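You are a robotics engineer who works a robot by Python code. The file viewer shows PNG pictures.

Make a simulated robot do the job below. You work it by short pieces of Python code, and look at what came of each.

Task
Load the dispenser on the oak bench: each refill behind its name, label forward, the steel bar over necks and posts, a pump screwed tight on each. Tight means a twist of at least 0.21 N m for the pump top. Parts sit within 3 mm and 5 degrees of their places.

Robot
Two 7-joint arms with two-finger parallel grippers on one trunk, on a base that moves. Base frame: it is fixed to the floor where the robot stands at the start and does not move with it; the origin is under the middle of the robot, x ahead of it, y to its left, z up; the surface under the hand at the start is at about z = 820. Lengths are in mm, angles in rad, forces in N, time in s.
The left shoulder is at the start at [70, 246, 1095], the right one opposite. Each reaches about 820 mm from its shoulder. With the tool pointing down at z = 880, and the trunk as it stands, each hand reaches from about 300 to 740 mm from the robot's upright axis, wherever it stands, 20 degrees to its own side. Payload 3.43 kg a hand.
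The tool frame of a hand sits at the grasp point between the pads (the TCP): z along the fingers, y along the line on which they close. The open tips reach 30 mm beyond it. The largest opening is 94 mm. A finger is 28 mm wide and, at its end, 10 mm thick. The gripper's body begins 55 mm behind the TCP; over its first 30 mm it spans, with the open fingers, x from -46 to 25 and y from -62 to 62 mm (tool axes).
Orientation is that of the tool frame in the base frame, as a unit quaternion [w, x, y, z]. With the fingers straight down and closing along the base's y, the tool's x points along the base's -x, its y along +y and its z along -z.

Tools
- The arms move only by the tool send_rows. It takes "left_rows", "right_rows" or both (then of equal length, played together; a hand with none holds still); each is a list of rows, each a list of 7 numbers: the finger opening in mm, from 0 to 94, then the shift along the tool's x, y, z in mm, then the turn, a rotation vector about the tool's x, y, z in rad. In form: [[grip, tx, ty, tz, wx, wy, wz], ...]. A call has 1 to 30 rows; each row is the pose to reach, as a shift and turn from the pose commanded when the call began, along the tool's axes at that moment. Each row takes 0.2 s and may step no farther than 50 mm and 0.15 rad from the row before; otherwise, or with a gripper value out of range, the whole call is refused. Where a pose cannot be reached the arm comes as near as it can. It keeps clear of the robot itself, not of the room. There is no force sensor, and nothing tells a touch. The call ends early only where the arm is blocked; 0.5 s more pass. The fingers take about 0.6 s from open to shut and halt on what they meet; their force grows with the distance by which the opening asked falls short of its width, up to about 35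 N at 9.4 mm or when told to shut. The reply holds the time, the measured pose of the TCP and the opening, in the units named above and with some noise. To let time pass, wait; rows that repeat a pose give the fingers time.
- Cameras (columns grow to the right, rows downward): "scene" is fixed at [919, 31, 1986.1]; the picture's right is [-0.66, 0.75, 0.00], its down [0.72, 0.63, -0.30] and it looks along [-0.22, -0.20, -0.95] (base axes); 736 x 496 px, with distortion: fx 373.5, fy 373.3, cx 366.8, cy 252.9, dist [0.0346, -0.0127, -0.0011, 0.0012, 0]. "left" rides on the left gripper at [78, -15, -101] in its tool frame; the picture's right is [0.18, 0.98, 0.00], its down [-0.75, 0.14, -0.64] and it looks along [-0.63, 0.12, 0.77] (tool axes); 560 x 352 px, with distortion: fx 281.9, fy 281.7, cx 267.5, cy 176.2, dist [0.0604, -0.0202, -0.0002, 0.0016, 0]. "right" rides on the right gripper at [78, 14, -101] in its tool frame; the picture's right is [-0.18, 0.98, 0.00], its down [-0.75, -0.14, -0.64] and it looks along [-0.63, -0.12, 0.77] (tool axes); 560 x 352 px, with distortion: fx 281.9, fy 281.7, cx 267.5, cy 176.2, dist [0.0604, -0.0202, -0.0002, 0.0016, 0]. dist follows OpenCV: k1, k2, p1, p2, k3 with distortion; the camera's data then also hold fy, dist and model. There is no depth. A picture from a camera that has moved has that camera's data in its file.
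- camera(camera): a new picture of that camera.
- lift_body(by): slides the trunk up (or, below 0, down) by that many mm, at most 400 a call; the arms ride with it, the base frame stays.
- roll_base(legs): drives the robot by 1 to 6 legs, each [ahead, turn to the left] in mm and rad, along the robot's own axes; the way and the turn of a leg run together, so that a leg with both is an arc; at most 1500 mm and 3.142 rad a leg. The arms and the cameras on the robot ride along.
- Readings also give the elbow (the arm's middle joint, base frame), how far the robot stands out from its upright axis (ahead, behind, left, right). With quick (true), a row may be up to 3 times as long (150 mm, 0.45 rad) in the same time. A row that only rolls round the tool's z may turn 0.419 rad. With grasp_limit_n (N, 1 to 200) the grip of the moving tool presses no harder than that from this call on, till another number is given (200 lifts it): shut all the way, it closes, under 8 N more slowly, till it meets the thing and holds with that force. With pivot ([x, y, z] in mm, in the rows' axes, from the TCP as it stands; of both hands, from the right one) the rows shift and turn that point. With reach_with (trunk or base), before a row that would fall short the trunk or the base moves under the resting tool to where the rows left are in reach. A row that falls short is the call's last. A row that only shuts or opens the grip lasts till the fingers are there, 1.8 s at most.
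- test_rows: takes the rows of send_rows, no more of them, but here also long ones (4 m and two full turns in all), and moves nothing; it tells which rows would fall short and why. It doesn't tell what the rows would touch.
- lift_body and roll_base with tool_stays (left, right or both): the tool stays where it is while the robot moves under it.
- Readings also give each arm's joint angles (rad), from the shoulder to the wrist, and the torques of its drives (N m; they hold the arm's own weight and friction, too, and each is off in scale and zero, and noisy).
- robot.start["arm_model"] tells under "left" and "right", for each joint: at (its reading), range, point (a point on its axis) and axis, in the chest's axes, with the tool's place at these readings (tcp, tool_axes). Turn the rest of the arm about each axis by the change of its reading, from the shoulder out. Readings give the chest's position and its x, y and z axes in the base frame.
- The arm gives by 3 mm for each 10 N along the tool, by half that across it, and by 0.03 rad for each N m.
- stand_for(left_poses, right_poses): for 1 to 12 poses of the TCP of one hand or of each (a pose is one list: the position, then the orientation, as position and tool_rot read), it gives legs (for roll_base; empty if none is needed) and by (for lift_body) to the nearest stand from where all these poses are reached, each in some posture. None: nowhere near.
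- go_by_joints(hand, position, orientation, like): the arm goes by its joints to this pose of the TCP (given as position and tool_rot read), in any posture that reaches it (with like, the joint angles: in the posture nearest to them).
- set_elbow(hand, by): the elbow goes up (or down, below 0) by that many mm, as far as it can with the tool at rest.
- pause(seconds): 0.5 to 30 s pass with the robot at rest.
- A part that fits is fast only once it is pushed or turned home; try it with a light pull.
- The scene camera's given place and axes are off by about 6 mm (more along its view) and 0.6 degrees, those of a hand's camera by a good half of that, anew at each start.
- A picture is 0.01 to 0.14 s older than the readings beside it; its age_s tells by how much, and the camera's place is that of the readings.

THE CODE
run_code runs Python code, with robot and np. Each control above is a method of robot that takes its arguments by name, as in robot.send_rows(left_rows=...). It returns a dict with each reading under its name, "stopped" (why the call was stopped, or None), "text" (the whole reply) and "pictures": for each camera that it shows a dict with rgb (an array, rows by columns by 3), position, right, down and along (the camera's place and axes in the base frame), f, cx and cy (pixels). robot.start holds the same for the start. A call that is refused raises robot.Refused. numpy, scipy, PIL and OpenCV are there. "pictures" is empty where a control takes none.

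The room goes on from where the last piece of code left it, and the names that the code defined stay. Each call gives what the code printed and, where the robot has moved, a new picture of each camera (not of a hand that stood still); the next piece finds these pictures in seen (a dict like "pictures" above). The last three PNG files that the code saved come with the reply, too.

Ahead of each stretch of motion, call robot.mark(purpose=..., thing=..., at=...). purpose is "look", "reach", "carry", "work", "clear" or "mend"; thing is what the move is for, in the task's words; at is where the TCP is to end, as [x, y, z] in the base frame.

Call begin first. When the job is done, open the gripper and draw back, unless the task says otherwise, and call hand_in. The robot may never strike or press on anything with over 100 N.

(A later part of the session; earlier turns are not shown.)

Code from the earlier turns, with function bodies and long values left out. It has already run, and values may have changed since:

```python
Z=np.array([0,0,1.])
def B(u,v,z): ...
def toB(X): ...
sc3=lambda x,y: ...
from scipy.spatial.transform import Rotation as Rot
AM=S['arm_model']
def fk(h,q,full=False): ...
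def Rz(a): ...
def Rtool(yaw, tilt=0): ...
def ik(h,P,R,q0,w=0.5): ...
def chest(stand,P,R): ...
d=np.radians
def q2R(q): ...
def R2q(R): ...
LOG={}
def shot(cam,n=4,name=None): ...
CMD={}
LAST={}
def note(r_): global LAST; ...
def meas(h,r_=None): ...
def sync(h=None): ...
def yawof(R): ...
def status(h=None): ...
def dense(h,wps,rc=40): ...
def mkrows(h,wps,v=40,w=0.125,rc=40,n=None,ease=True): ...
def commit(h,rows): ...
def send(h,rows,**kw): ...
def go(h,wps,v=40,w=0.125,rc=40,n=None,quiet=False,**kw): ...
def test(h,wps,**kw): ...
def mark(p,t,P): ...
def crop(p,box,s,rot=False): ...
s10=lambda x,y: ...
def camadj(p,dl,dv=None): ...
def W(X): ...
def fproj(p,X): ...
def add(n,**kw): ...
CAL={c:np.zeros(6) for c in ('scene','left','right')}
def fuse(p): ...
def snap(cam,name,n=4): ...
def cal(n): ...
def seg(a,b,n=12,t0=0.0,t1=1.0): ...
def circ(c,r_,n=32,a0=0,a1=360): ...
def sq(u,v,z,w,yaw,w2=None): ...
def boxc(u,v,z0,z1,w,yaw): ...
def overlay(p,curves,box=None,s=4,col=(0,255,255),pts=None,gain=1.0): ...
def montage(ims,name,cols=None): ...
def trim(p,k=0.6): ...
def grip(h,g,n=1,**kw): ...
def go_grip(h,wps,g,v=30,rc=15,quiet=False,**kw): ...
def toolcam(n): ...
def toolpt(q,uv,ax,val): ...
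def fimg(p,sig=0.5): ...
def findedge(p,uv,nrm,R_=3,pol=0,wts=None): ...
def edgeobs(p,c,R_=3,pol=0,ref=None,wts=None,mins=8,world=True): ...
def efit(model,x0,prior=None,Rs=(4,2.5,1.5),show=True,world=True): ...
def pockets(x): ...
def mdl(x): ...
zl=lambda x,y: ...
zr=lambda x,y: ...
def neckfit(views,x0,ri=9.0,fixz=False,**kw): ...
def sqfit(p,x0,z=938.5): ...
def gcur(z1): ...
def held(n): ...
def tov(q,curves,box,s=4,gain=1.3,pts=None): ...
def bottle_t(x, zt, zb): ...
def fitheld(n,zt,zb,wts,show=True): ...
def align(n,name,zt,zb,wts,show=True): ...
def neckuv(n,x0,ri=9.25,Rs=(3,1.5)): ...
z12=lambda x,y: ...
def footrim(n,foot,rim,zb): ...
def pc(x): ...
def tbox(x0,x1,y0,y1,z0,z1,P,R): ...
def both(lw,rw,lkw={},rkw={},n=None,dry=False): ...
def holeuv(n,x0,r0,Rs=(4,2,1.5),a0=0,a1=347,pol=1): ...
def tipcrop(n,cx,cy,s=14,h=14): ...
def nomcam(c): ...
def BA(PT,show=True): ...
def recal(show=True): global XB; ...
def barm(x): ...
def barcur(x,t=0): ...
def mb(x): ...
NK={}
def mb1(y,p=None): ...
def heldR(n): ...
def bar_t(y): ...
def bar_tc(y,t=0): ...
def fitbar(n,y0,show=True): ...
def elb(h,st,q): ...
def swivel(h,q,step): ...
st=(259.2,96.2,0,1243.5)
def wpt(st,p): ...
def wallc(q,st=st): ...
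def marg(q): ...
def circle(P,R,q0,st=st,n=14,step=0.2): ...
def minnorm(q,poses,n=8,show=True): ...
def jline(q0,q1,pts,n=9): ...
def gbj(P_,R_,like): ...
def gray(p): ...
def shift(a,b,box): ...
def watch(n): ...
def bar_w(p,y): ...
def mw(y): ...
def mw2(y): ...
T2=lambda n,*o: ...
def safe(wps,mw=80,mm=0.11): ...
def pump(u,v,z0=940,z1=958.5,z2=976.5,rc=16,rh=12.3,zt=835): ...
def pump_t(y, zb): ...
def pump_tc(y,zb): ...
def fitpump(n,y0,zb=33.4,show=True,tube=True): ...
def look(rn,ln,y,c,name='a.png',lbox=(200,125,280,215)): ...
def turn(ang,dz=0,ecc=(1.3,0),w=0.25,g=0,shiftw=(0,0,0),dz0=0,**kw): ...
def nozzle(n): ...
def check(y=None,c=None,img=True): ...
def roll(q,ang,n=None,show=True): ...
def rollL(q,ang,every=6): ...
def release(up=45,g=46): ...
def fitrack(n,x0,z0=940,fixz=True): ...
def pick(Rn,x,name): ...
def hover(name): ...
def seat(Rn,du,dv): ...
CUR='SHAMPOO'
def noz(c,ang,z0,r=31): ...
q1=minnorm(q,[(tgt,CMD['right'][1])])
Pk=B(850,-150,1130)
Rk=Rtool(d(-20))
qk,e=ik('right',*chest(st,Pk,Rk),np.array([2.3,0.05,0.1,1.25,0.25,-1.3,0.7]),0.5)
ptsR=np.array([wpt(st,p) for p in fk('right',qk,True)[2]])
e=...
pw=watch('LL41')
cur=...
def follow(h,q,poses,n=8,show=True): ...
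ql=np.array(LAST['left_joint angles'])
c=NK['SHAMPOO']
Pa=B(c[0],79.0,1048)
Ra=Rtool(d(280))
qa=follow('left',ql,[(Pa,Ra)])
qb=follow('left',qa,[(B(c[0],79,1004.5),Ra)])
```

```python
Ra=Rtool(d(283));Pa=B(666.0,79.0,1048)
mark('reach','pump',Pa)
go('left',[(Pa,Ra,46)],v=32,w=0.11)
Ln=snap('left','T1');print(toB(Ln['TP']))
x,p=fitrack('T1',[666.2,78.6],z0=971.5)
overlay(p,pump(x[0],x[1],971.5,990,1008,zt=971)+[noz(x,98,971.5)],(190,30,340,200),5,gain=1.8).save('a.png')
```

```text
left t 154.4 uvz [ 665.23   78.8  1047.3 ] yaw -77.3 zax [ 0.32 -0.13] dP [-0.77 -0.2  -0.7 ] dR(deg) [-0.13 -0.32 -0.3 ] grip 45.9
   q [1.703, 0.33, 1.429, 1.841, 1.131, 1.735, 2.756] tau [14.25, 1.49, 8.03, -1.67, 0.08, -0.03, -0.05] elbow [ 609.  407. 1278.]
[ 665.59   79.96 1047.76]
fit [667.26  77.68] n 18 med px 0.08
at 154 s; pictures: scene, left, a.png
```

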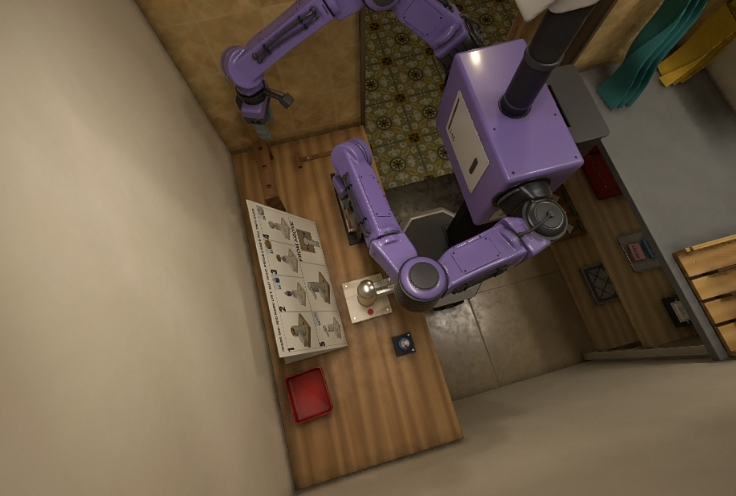

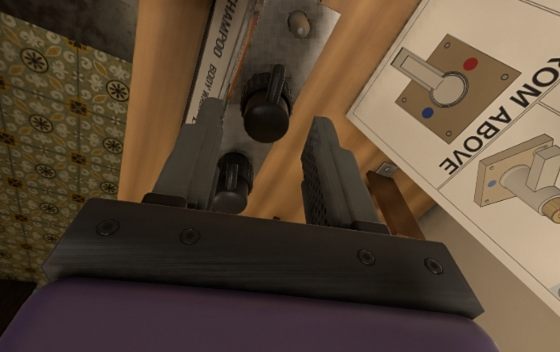

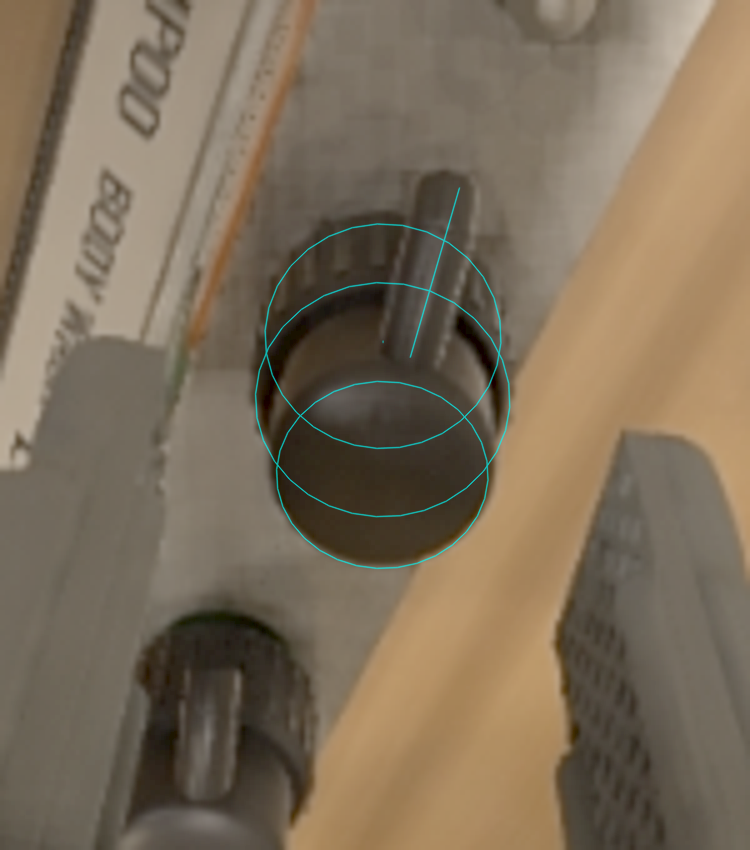

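```python
Pg=B(666.9,78.3,1004.8)
mark('reach','pump',Pg)
go_grip('left',[(Pg+20*Z,None,46),(Pg,None,46)],0,v=18,rc=8,grasp_limit_n=16)
Ln=snap('left','T2');print(toB(Ln['TP']))
crop(Ln,(190,60,340,220),6).save('a.png')
```

```text
left t 156.5 uvz [ 667.04   79.5  1003.4 ] yaw -77.3 zax [ 0.17 -0.19] dP [ 0.14  1.2  -1.4 ] dR(deg) [-0.19 -0.17 -0.3 ] grip 32.7
   q [1.627, 0.319, 1.381, 1.827, 1.075, 1.66, 2.793] tau [13.77, 0.81, 8.14, -1.52, 0.23, 0.09, -0.1] elbow [ 617.  405. 1253.]
[ 666.67   80.3  1003.74]
at 157 s; pictures: scene, left, a.png
```

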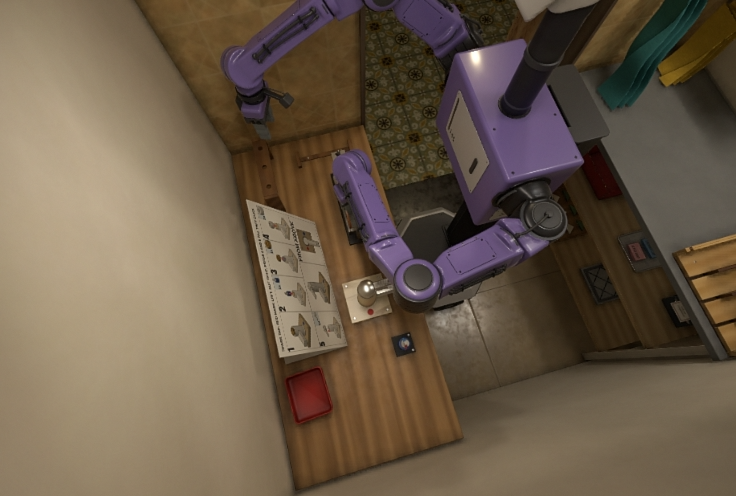

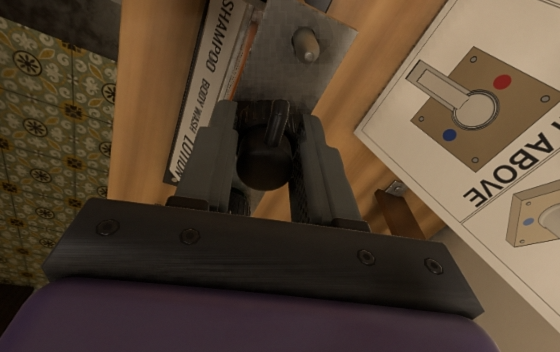

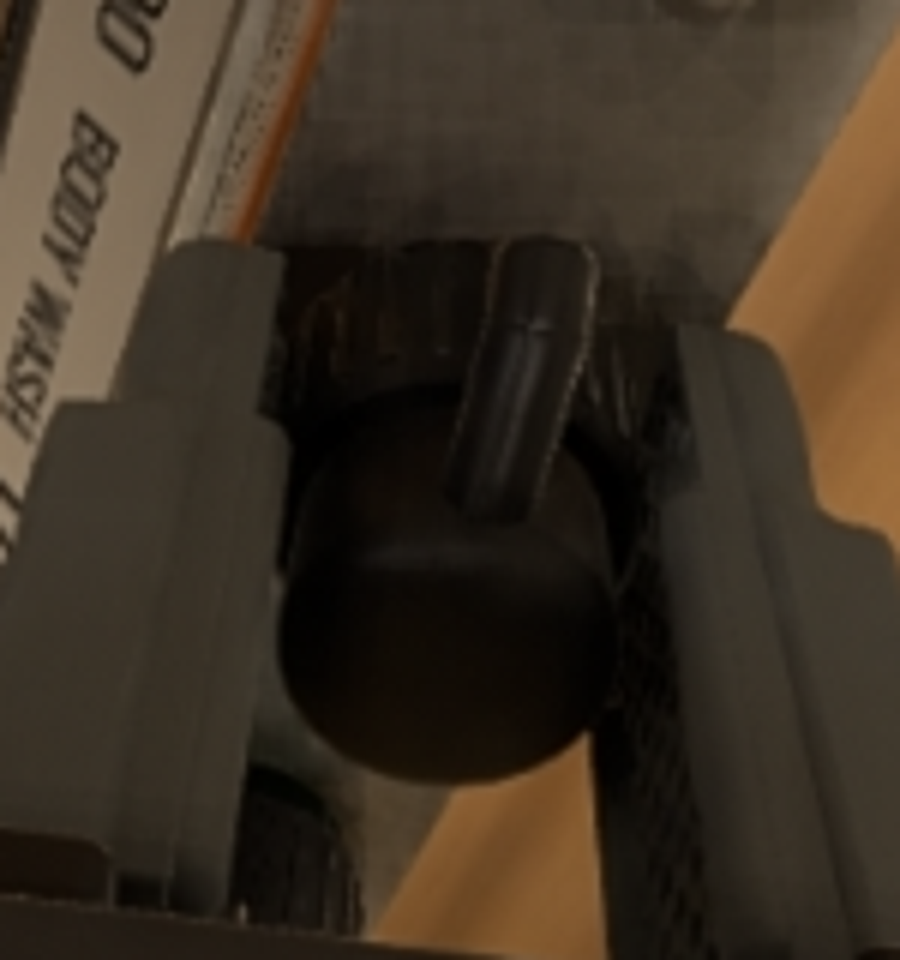

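```python
def heldL(n):
    q=camadj(nomcam('left'),CAL['left']);q['rgb']=LOG[n]['rgb'];return q
def headfit(n,zb,x0=(0,0),show=True):
    q=heldL(n)
    m=lambda y:[(q,circ((y[0],y[1],zb-35.6),12.6,16,120,240),dict(ref=(y[0],y[1],zb-35.6),pol=1,mins=3))]
    return efit(m,list(x0),prior=[5,2],Rs=(4,2.5,1.5),world=False,show=show)[0]
def nozT(y,zb,a):   # a: angle from tool x, positive = lagging (counter-clockwise seen from above)
    e=np.array([np.cos(d(a)),-np.sin(d(a)),0]);c=np.array([y[0],y[1],zb])
    return np.array([c+12.5*e+[0,0,-29.5],c+26*e+[0,0,-29.5]])
def showT(n,y,zb,angs,s=5):
    return tov(heldL(n),[circ((y[0],y[1],zb),16),circ((y[0],y[1],zb-18.5),16),circ((y[0],y[1],zb-35.6),12.6)]+[nozT(y,zb,a) for a in angs],(205,80,330,225),s,2.2)
zbL=Ln['TP'][2]-971.5;yL=headfit('T2',zbL);print(zbL,yL, toB(Ln['TP']+Ln['TR']@np.r_[yL,zbL]))
showT('T2',yL,zbL,(-15,-5,5),7).save('a.png')
```

```text
fit [-1.65  0.29] n 18 med px 0.07
32.23648761230038 [-1.65  0.29] [667.37  78.67 971.51]
at 157 s; pictures: a.png
```

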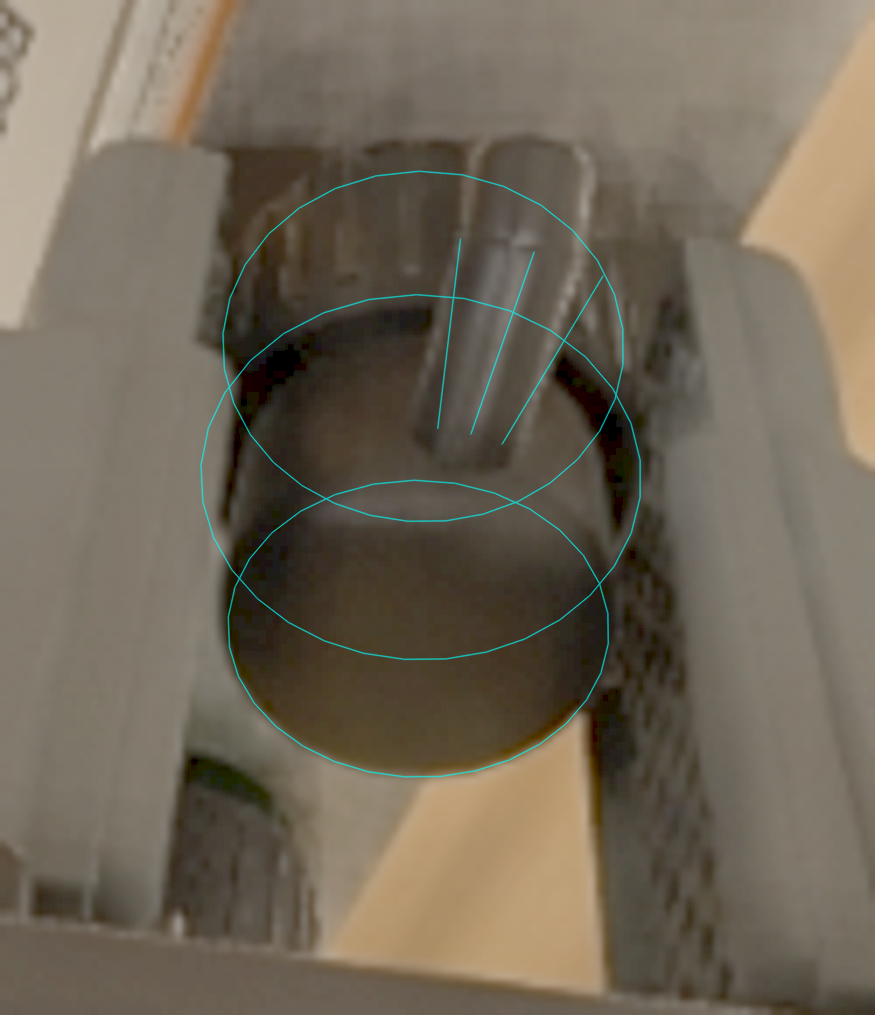

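```python
TL=[]  # log of the tightening
def turnL(ang,dz=0,ecc=(0,0),w=0.27,dz0=0,shiftw=(0,0,0),**kw):
    """left hand, clockwise (seen from above) by ang degrees about the pump's axis, sinking by dz"""
    a=d(ang);n=max(int(np.ceil(abs(a)/w+(0.9 if abs(a)>1 else 0))),1);sp=np.ones(n)
    if abs(a)>1: sp[0]=.6;sp[-1]=.5
    s=np.cumsum(sp)/sp.sum();e=np.array([ecc[0],ecc[1],0]);sw=CMD['left'][1].T@B(*shiftw);rows=[]
    for k in s:
        t=e-Rz(a*k)@e+sw*k+np.array([0,0,dz0+dz*k]);rows.append([0]+[float(x) for x in t]+[0,0,float(a*k)])
    q7=LAST['left_joint angles'][6];assert -2.9<q7-a<2.9,'wrist range'
    return send('left',rows,**kw)
TOT={'SHAMPOO':85,'BODY WASH':85,'LOTION':90}
def step(ang,pitch=3.2,ecc=(0,0),dz0=0,**kw):
    r_=turnL(ang,pitch*ang/360,ecc,dz0=dz0,**kw);TOT[CUR]+=ang
    n='T%d'%(len(TL)+3);p=snap('left',n,n=2);e=Rot.from_matrix(p['TR']@CMD['left'][1].T).as_rotvec()
    t7=LAST['left_joint torques'][6];TL.append((n,CUR,TOT[CUR],t7,p['TP'][2]))
    print(n,CUR,'tot',TOT[CUR],'t %.1f'%LAST['time_s'],'tau7',t7,'lag %.2f'%np.degrees(e[2]),'TCP',np.round(toB(p['TP']),1),'dP',np.round(toB(p['TP']-CMD['left'][0]),1),'G',LAST['left_grip_width'],'q7',LAST['left_joint angles'][6],LAST['stopped'] or '')
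    return t7,n
mark('work','pump',CMD['left'][0]-1.6*Z)
ns=['T2']
for i in range(4):
    t7,n=step(45,ecc=(-0.8,0),dz0=0.5 if i==0 else 0);ns.append(n)
    if t7<-0.22 or LAST['stopped']: break
montage([showT(n,yL,zbL,(-4,),3) for n in ns],'a.png')
```

```text
T3 SHAMPOO tot 130 t 157.6 tau7 -0.12 lag -0.48 TCP [ 667.    80.  1003.4] dP [-0.5  1.8 -0.5] G 32.4 q7 2.028 
T4 SHAMPOO tot 175 t 158.7 tau7 -0.1 lag -0.18 TCP [ 667.5   78.5 1003.2] dP [-0.3  0.8 -0.3] G 32.4 q7 1.267 
T5 SHAMPOO tot 220 t 159.8 tau7 -0.08 lag -0.43 TCP [ 667.    78.4 1003.2] dP [-0.7  1.3  0.1] G 32.4 q7 0.496 
T6 SHAMPOO tot 265 t 160.8 tau7 -0.12 lag -0.19 TCP [ 666.2   77.5 1002.5] dP [-1.1  0.7 -0.2] G 32.4 q7 -0.274
at 161 s; pictures: scene, left, a.png
```

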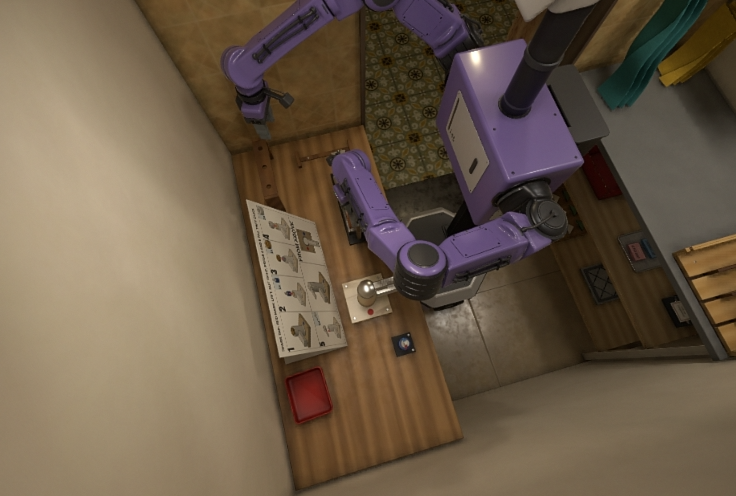

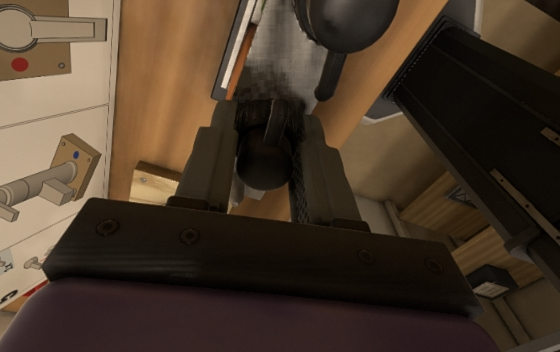

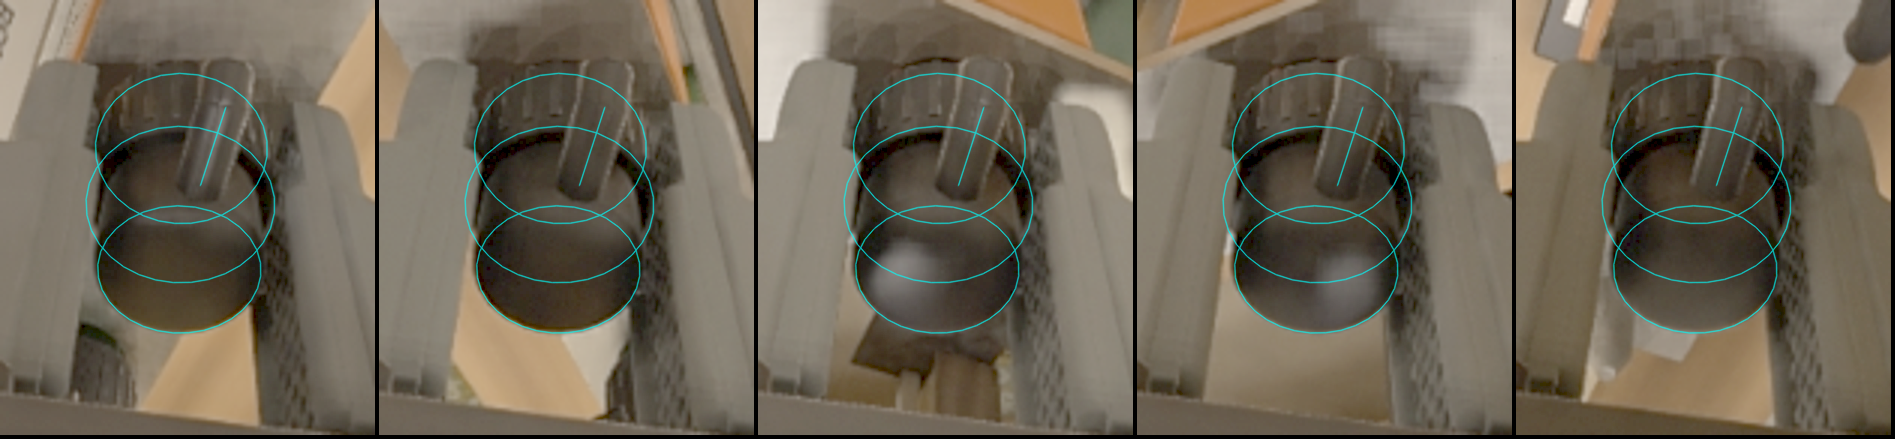

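```python
mark('work','pump',CMD['left'][0]-1.3*Z)
ns=[]
for i in range(3):
    t7,n=step(47,ecc=(-0.8,0));ns.append(n)
    if t7<-0.21 or LAST['stopped']: break
montage([showT(n,yL,zbL,(-4,),4) for n in ns],'a.png');status('left')
```

```text
T7 SHAMPOO tot 312 t 162.0 tau7 -0.14 lag -0.32 TCP [ 665.2   78.3 1002.8] dP [-1.4  1.4  0.5] G 32.4 q7 -1.086 
T8 SHAMPOO tot 359 t 163.3 tau7 -0.15 lag -0.25 TCP [ 665.2   79.1 1002. ] dP [-1.1  1.7  0.2] G 32.4 q7 -1.901 
T9 SHAMPOO tot 406 t 164.6 tau7 -0.13 lag 0.02 TCP [ 665.9   79.  1001.7] dP [-0.6  1.   0.3] G 32.4 q7 -2.71 
left t 164.6 uvz [ 665.78   78.32 1001.2 ] yaw -37.9 zax [0.12 0.11] dP [-0.67  0.31 -0.25] dR(deg) [ 0.11 -0.12  0.12] grip 32.4
   q [1.92, 0.213, 1.1, 1.822, 1.457, 1.326, -2.71] tau [13.17, 1.1, 6.17, -2.1, 0.52, 0.16, -0.13] elbow [ 603.  378. 1328.]
at 165 s; pictures: scene, left, a.png
```

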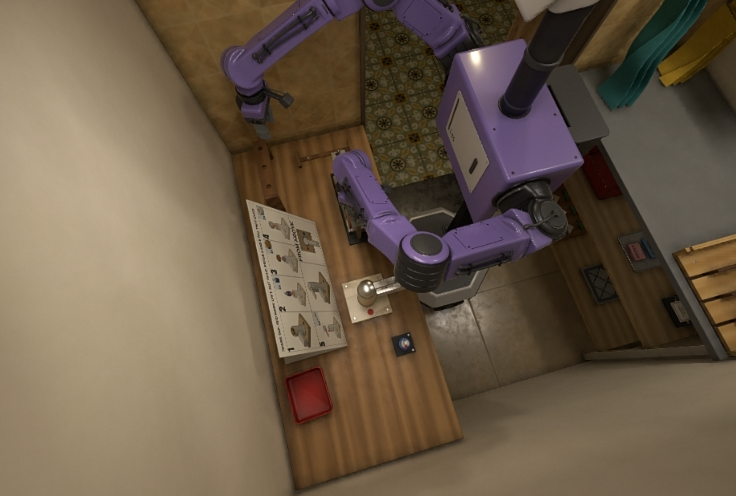

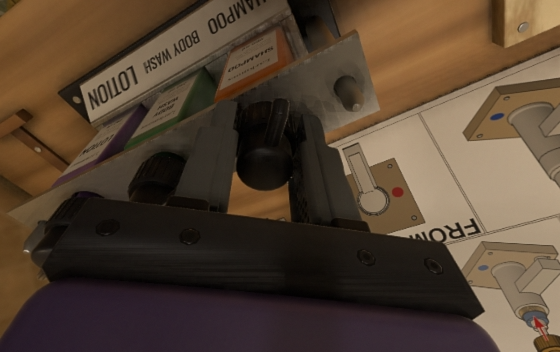

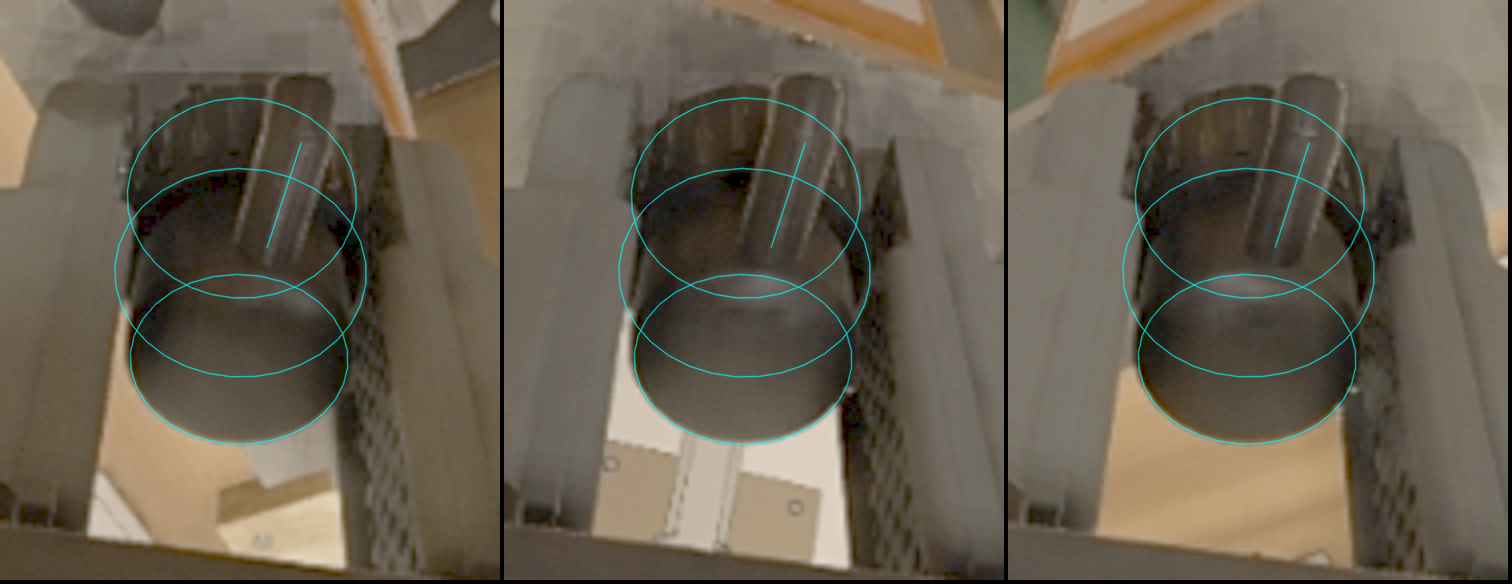

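```python
def regrip(back,Pn,up=37,g=41,ain=20,aout=35,close=True,**kw):
    """open, rise over the nozzle, roll back (counter-clockwise) by back degrees, come down at Pn and close"""
    P0,R0=CMD['left'];dP=R0.T@(Pn-P0);rows=[[g,0,0,0,0,0,0]]
    mid=back-ain-aout;n=max(int(np.ceil(mid/22.)),1)
    seq=[(0.3,0.1*ain),(0.75,0.45*ain),(1,ain)]+[(1,ain+mid*(i+1)/n) for i in range(n)]+[(0.8,back-0.5*aout),(0.42,back-0.15*aout),(0.12,back),(0,back)]
    for h,a in seq:
        t=dP*(a/back)+np.array([0,0,-up*h]);rows.append([g]+[float(x) for x in t]+[0,0,float(-d(a))])
    if close: rows.append([0]+rows[-1][1:])
    q7=LAST['left_joint angles'][6];assert q7+d(back)*0.985<2.88,'wrist range'
    mark('reach','pump',Pn)
    r_=send('left',rows,**kw);status('left');return r_
regrip(196,B(666.9,77.7,1002.8))
Ln=snap('left','G1');zbL=Ln['TP'][2]-969.3;yL=headfit('G1',zbL);print(toB(Ln['TP']),zbL)
showT('G1',yL,zbL,(160,),7).save('a.png')
```

```text
Traceback (most recent call last):
  File "code118", line 12, in <module>
    regrip(196,B(666.9,77.7,1002.8))
    ~~~~~~^^^^^^^^^^^^^^^^^^^^^^^^^^
  File "code118", line 11, in regrip
    r_=send('left',rows,**kw);status('left');return r_
  File "code9", line 55, in send
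    r_=note(robot.send_rows(**{h+'_rows':rows},**kw));commit(h,rows)
            ~~~~~~~~~~~~~~~^^^^^^^^^^^^^^^^^^^^^^^^^
Refused: row 4 steps farther than a row can; nothing moved
at 165 s; pictures: scene
```

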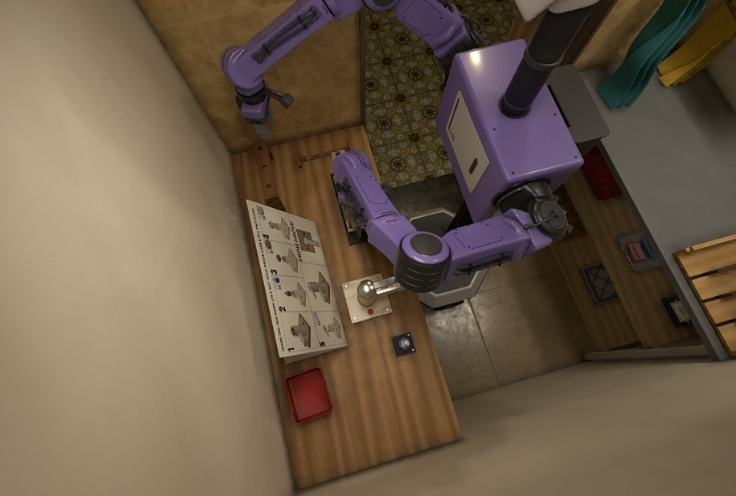

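```python
def regrip(back,Pn,up=37,g=41,close=True,**kw):
    """open, rise over the nozzle, roll back (counter-clockwise) by back degrees, come down at Pn and close"""
    P0,R0=CMD['left'];dP=R0.T@(Pn-P0);rows=[[g,0,0,0,0,0,0]]
    ain,aout=15,22;mid=back-ain-aout;n=max(int(np.ceil(mid/22.+0.6)),1);sp=np.ones(n)
    if n>2: sp[0]=sp[-1]=0.7
    seq=[(0.3,1.5),(0.75,6.7),(1,ain)]+[(1,ain+mid*s) for s in np.cumsum(sp)/sp.sum()]+[(0.8,back-13.7),(0.42,back-5.5),(0.12,back-1),(0,back)]
    for h,a in seq:
        t=dP*(a/back)+np.array([0,0,-up*h]);rows.append([g]+[float(x) for x in t]+[0,0,float(-d(a))])
    if close: rows.append([0]+rows[-1][1:])
    q7=LAST['left_joint angles'][6];assert q7+d(back)*0.985<2.88,'wrist range'
    mark('reach','pump',Pn)
    r_=send('left',rows,**kw);status('left');return r_
regrip(196,B(666.9,77.7,1002.8))
Ln=snap('left','G1');zbL=Ln['TP'][2]-969.3;yL=headfit('G1',zbL);print(toB(Ln['TP']),zbL)
showT('G1',yL,zbL,(160,),7).save('a.png')
```

```text
left t 169.4 uvz [ 666.11   77.46 1002.4 ] yaw 158.1 zax [ 0.13 -0.1 ] dP [-0.79 -0.24 -0.4 ] dR(deg) [-0.1  -0.13  0.13] grip 31.7
   q [1.838, 0.246, 1.176, 1.817, 1.351, 1.419, 0.693] tau [14.1, 1.96, 7.36, -2.25, 0.14, -0.04, -0.01] elbow [ 610.  388. 1309.]
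fit [-1.48  0.13] n 17 med px 0.12
[ 666.25   77.44 1002.53] 33.23475249992771
at 169 s; pictures: scene, left, a.png
```

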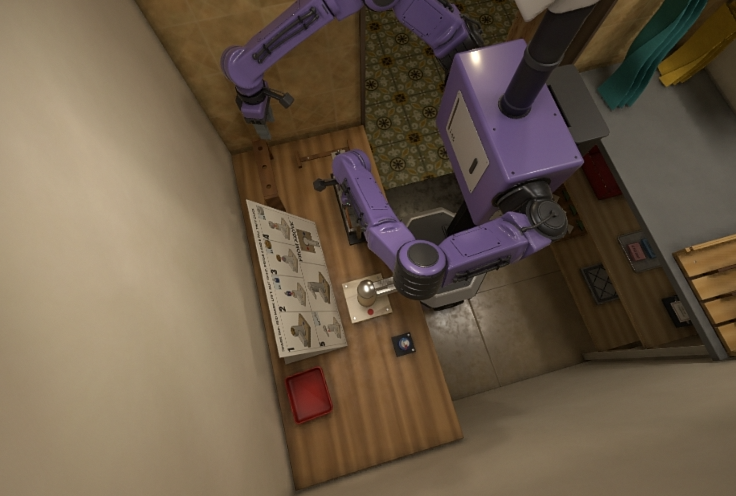

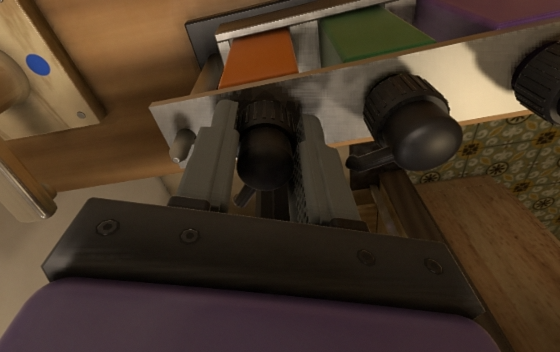

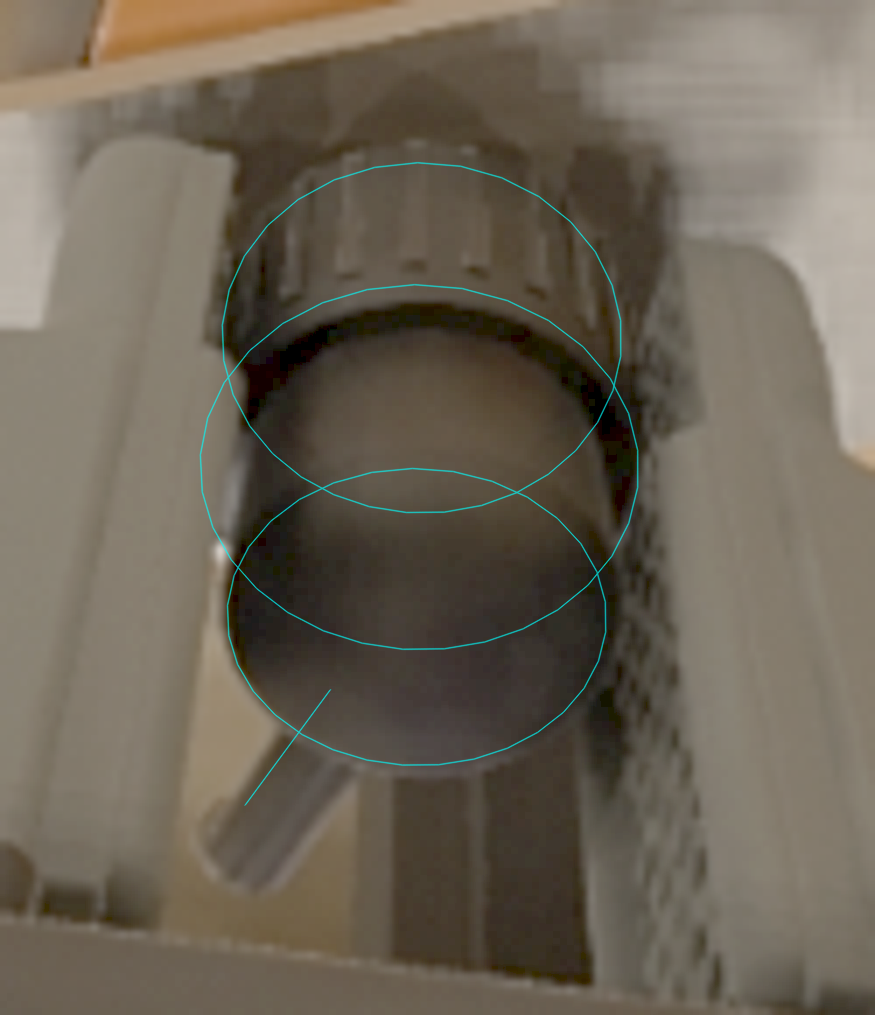

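```python
mark('work','pump',CMD['left'][0]-1.8*Z)
ns=[]
for i in range(4):
    t7,n=step(49,pitch=2.7,ecc=(-0.6,0),dz0=0.4 if i==0 else 0);ns.append(n)
    if t7<-0.22 or LAST['stopped']: break
montage([showT(n,yL,zbL,(165,),3.5) for n in ns],'a.png');status('left')
```

```text
T10 SHAMPOO tot 455 t 170.7 tau7 -0.1 lag -0.30 TCP [ 665.3   77.9 1001.8] dP [-1.2  0.6 -0.2] G 31.7 q7 -0.161 
T11 SHAMPOO tot 504 t 172.1 tau7 -0.08 lag -0.22 TCP [ 664.3   79.8 1001. ] dP [-1.8  2.4 -0.7] G 31.7 q7 -1.004 
T12 SHAMPOO tot 553 t 173.4 tau7 -0.13 lag -0.18 TCP [ 663.5   80.3 1000.3] dP [-2.2  2.5 -1. ] G 31.7 q7 -1.848 
T13 SHAMPOO tot 602 t 174.6 tau7 -0.11 lag -0.13 TCP [ 664.1   80.  1000.4] dP [-1.8  1.7 -0.5] G 31.6 q7 -2.704 
left t 174.6 uvz [664.15  79.17 998.8 ] yaw -38.2 zax [ 0.34 -0.02] dP [-1.72  0.88 -2.13] dR(deg) [-0.01 -0.34 -0.2 ] grip 31.6
   q [1.936, 0.209, 1.082, 1.831, 1.477, 1.302, -2.704] tau [13.79, 2.12, 6.89, -2.63, 0.49, -0.08, -0.11] elbow [ 603.  379. 1336.]
at 175 s; pictures: scene, left, a.png
```

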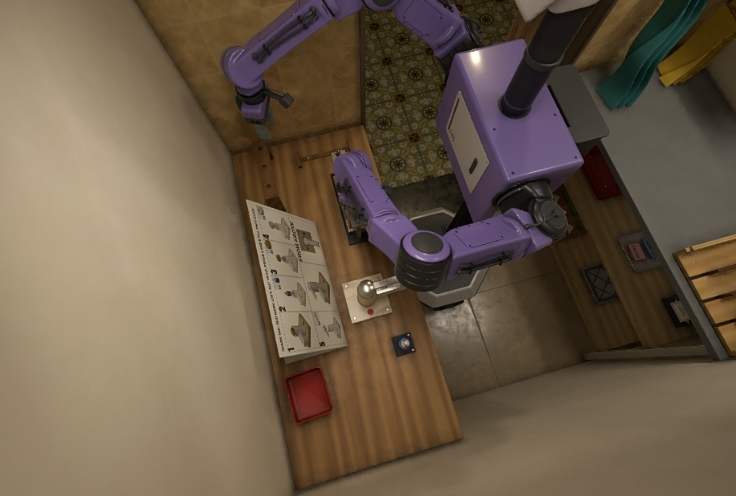

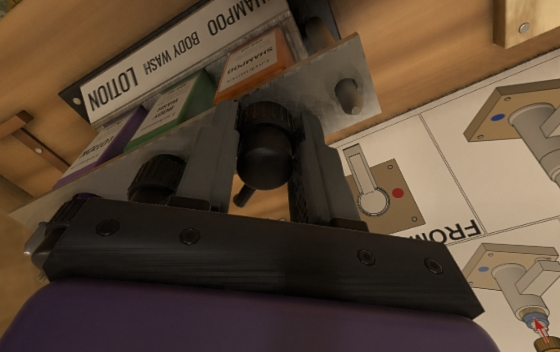

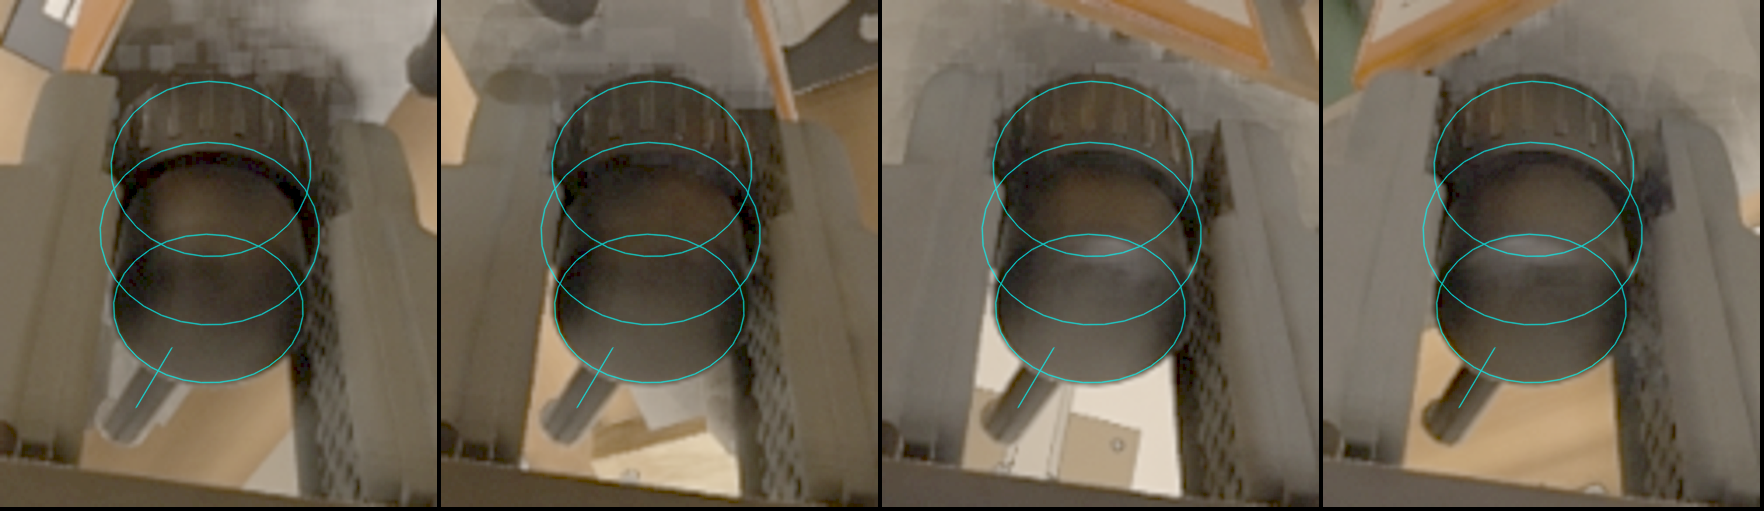

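```python
regrip(182,B(666.5,78.4,1000.4))
Ln=snap('left','G2');zbL=Ln['TP'][2]-967.0;yL=headfit('G2',zbL);print(toB(Ln['TP']),zbL)
showT('G2',yL,zbL,(-20,),6).save('a.png')
```

```text
left t 179.4 uvz [664.3   79.86 999.2 ] yaw 143.9 zax [-0.11  0.  ] dP [-2.2   1.46 -1.2 ] dR(deg) [ 0.    0.11 -0.06] grip 31.8
   q [1.895, 0.227, 1.119, 1.824, 1.428, 1.347, 0.459] tau [14.21, 1.86, 7.06, -3.15, 0.1, 0.03, -0.07] elbow [ 604.  384. 1324.]
fit [-0.52  0.32] n 18 med px 0.13
[ 664.23   79.68 1000.06] 33.05760850893364
at 179 s; pictures: scene, left, a.png
```

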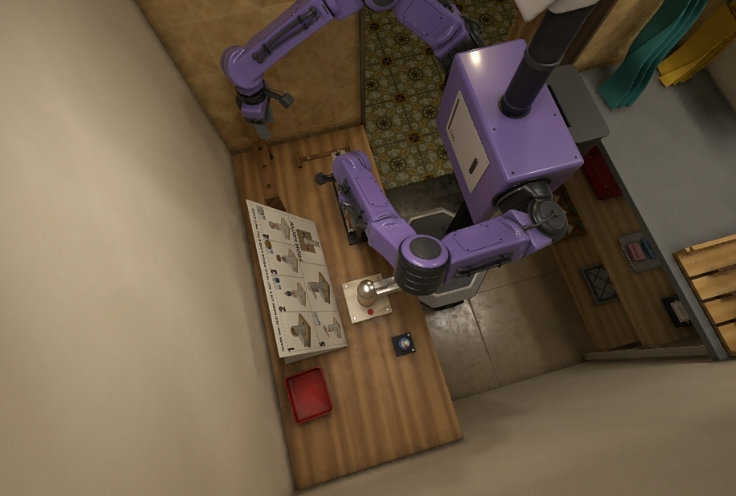

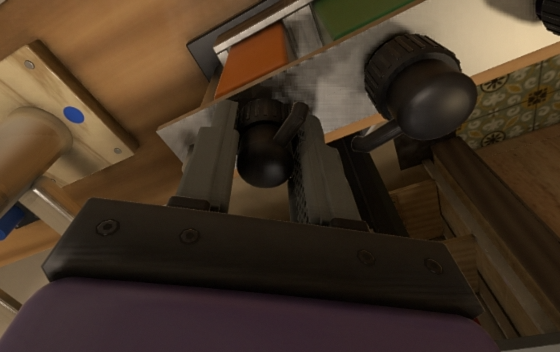

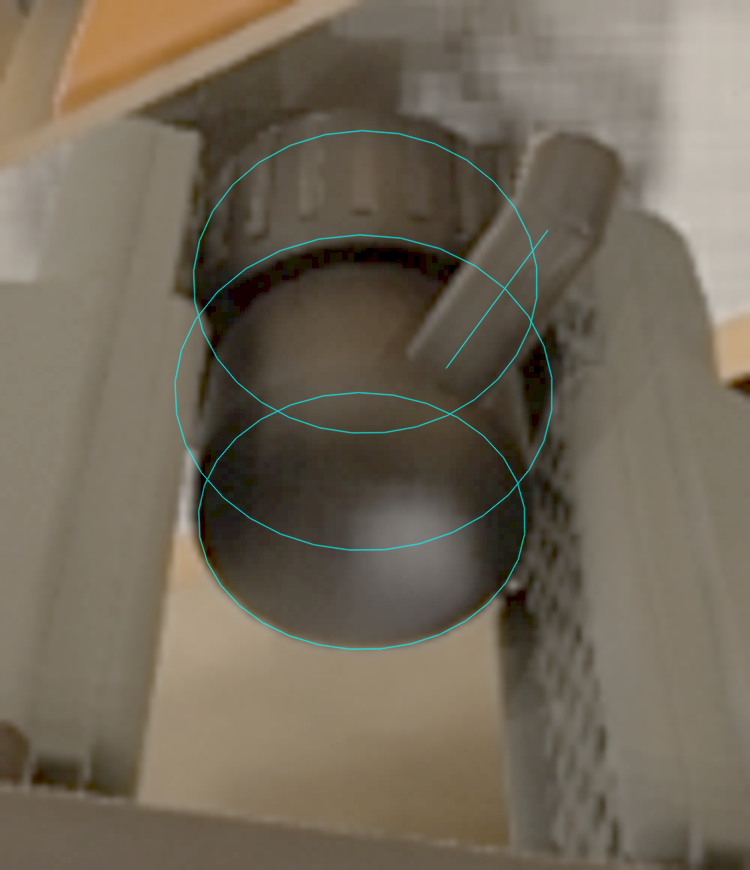

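```python
for n in ('T6','G1','G2'):
    p=camadj(LOG[n],CAL['left'])
    try:
        x,p=fitrack(n,[666.6,10.0],z0=972.2);print(n,x)
    except Exception as e: print(n,e)
ims=[]
for n,box in (('G1',(340,50,480,190)),('G2',(340,20,490,170))):
    p=camadj(LOG[n],CAL['left']);ims.append(overlay(p,pump(666.6,10.0,972.2,990.7,1008.7,zt=972),box,4,gain=1.8))
for n in ('T9','T13'):
    p=camadj(LOG[n],CAL['left']);ims.append(overlay(p,[circ((665.7,126.1,962.5),5.5),circ((665.7,126.1,980),5),seg((665.7,126.1,962.5),(665.7,126.1,985.4))],(310,20,400,130),5,gain=1.8))
montage(ims,'a.png')
print(shift(LOG['T9'],LOG['T13'],(80,20,300,110)))
print([k for k in LOG if LOG[k].get('cam')=='scene'])
print({k:v for k,v in LAST.items() if 'chest' in k or 'base' in k})
```

```text
fit [665.95   8.59] n 15 med px 0.17
T6 [665.95   8.59]
fit [665.55   7.98] n 18 med px 0.08
G1 [665.55   7.98]
fit [664.94   8.51] n 11 med px 0.10
G2 [664.94   8.51]
(array([-0.06,  1.34], dtype=float32), 0.9894657491375373)
['S0', 'S1', 'S2', 'S3', 'S4', 'S5', 'S6', 'S7', 'S8', 'S9']
{'chest position': [269.3, -61.9, 1242.3], 'chest axes': [[0.8387, -0.5446, 0.0], [0.5446, 0.8387, 0.0], [0.0, 0.0, 1.0]]}
at 179 s; pictures: none, as the robot has not moved
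```

```python
S=snap('scene','S20')
montage(ims,'b.png')
box=(300,130,400,260)
montage([crop(LOG[k],box,6) for k in ('S0','S9','S20')],'c.png')
```

```text
at 179 s; pictures: c.png
```

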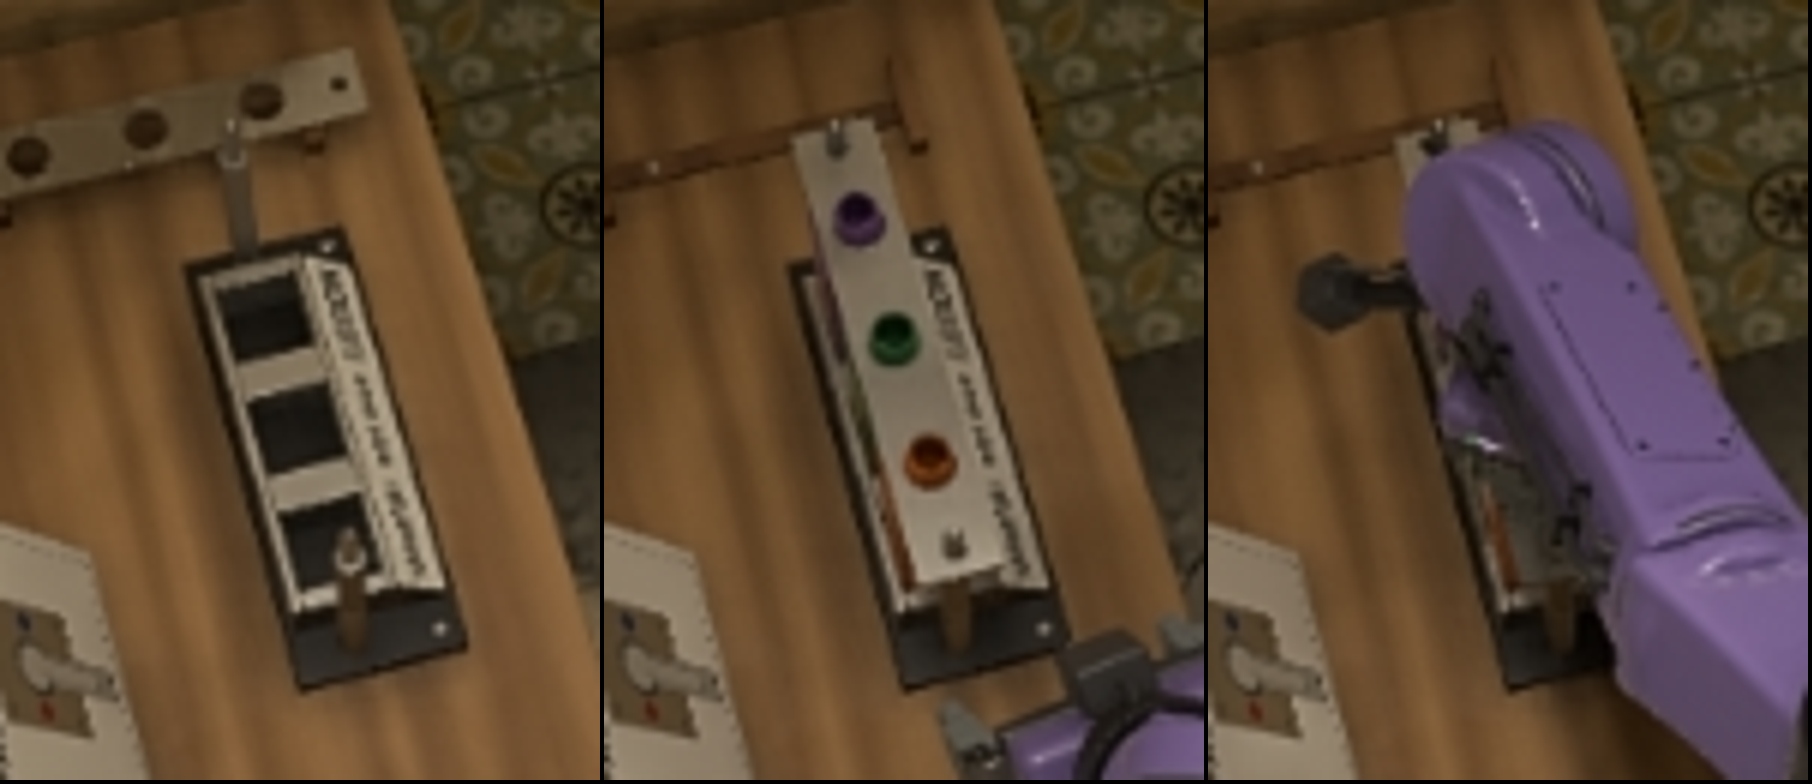

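```python
mark('work','pump',CMD['left'][0]-1.8*Z)
ns=[]
for i in range(4):
    t7,n=step(45,pitch=3.1,ecc=(0,0),dz0=0.3 if i==0 else 0);ns.append(n)
    if t7<-0.21 or LAST['stopped']: break
montage([showT(n,yL,zbL,(-21,),3.5) for n in ns],'a.png');status('left')
```

```text
T14 SHAMPOO tot 647 t 180.5 tau7 -0.12 lag -0.36 TCP [664.8  80.4 999.7] dP [-1.7  2.   0. ] G 31.5 q7 -0.323 
T15 SHAMPOO tot 692 t 181.6 tau7 -0.12 lag -0.36 TCP [665.6  79.9 999.5] dP [-0.9  1.5  0.2] G 31.5 q7 -1.105 
T16 SHAMPOO tot 737 t 182.9 tau7 -0.09 lag -0.35 TCP [664.8  79.8 999.3] dP [-1.7  1.4  0.3] G 31.5 q7 -1.892 
T17 SHAMPOO tot 782 t 183.9 tau7 -0.1 lag -0.24 TCP [665.6  80.  998.7] dP [-0.9  1.6  0.2] G 31.5 q7 -2.674 
left t 183.9 uvz [664.88  79.16 998.6 ] yaw -36.2 zax [ 0.11 -0.12] dP [-1.62  0.76  0.05] dR(deg) [-0.12 -0.11 -0.22] grip 31.5
   q [1.948, 0.199, 1.066, 1.824, 1.501, 1.281, -2.674] tau [12.73, 1.67, 5.67, -3.1, 0.3, 0.24, -0.1] elbow [ 604.  374. 1336.]
at 184 s; pictures: scene, left, a.png
```

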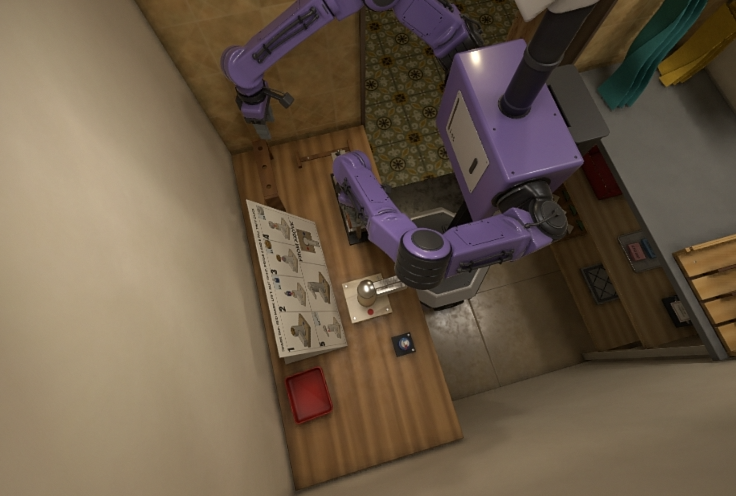

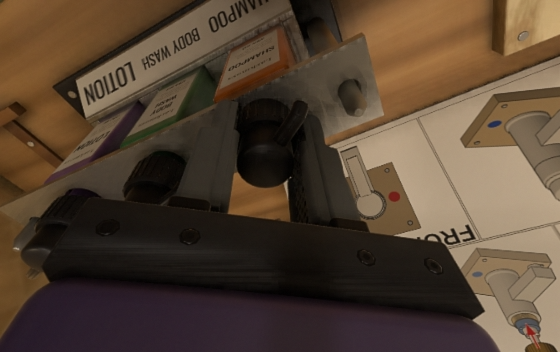

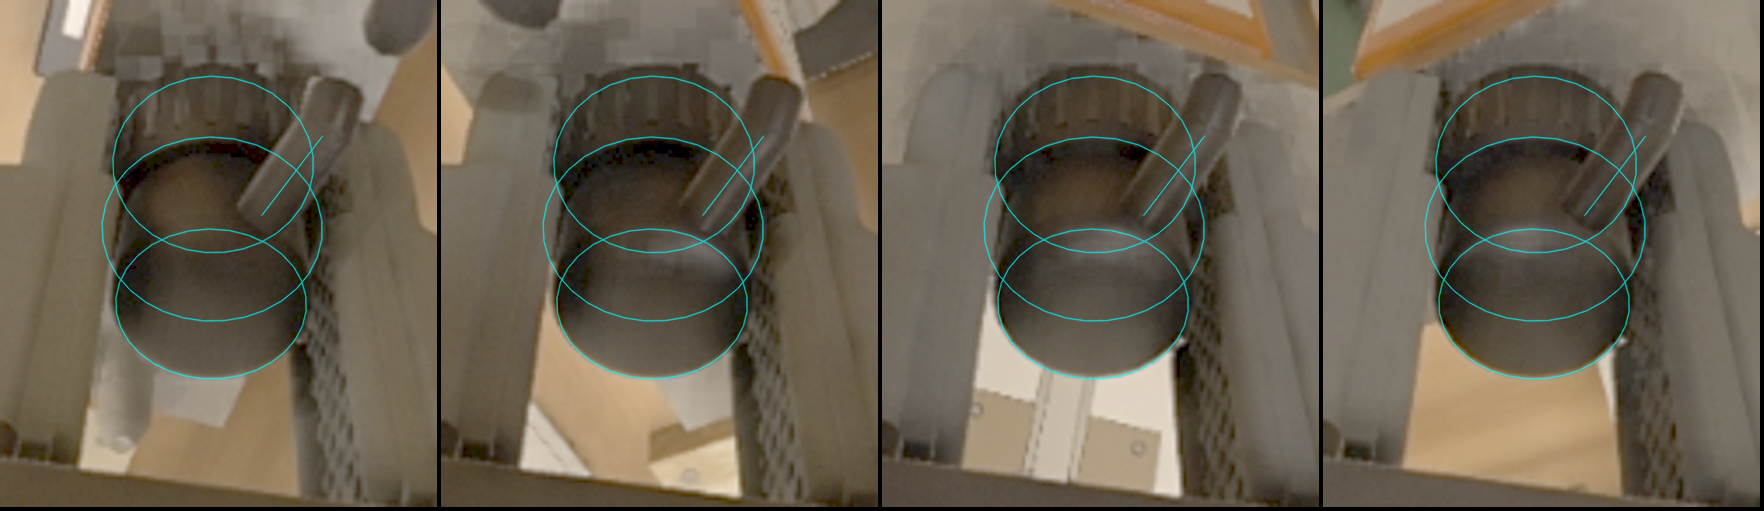

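```python
regrip(181,B(666.5,78.4,999.0))
Ln=snap('left','G3');zbL=Ln['TP'][2]-965.6;yL=headfit('G3',zbL);print(toB(Ln['TP']),zbL)
showT('G3',yL,zbL,(160,),6).save('a.png')
```

```text
left t 188.5 uvz [664.55  80.03 997.3 ] yaw 144.9 zax [0.   0.11] dP [-1.95  1.63 -1.7 ] dR(deg) [ 0.11 -0.   -0.08] grip 31.8
   q [1.936, 0.202, 1.077, 1.824, 1.485, 1.297, 0.487] tau [13.7, 2.72, 6.87, -3.03, 0.08, -0.1, -0.07] elbow [ 603.  374. 1330.]
fit [0.73 0.3 ] n 18 med px 0.10
[664.79  79.6  997.65] 32.04821168158992
at 189 s; pictures: scene, left, a.png
```

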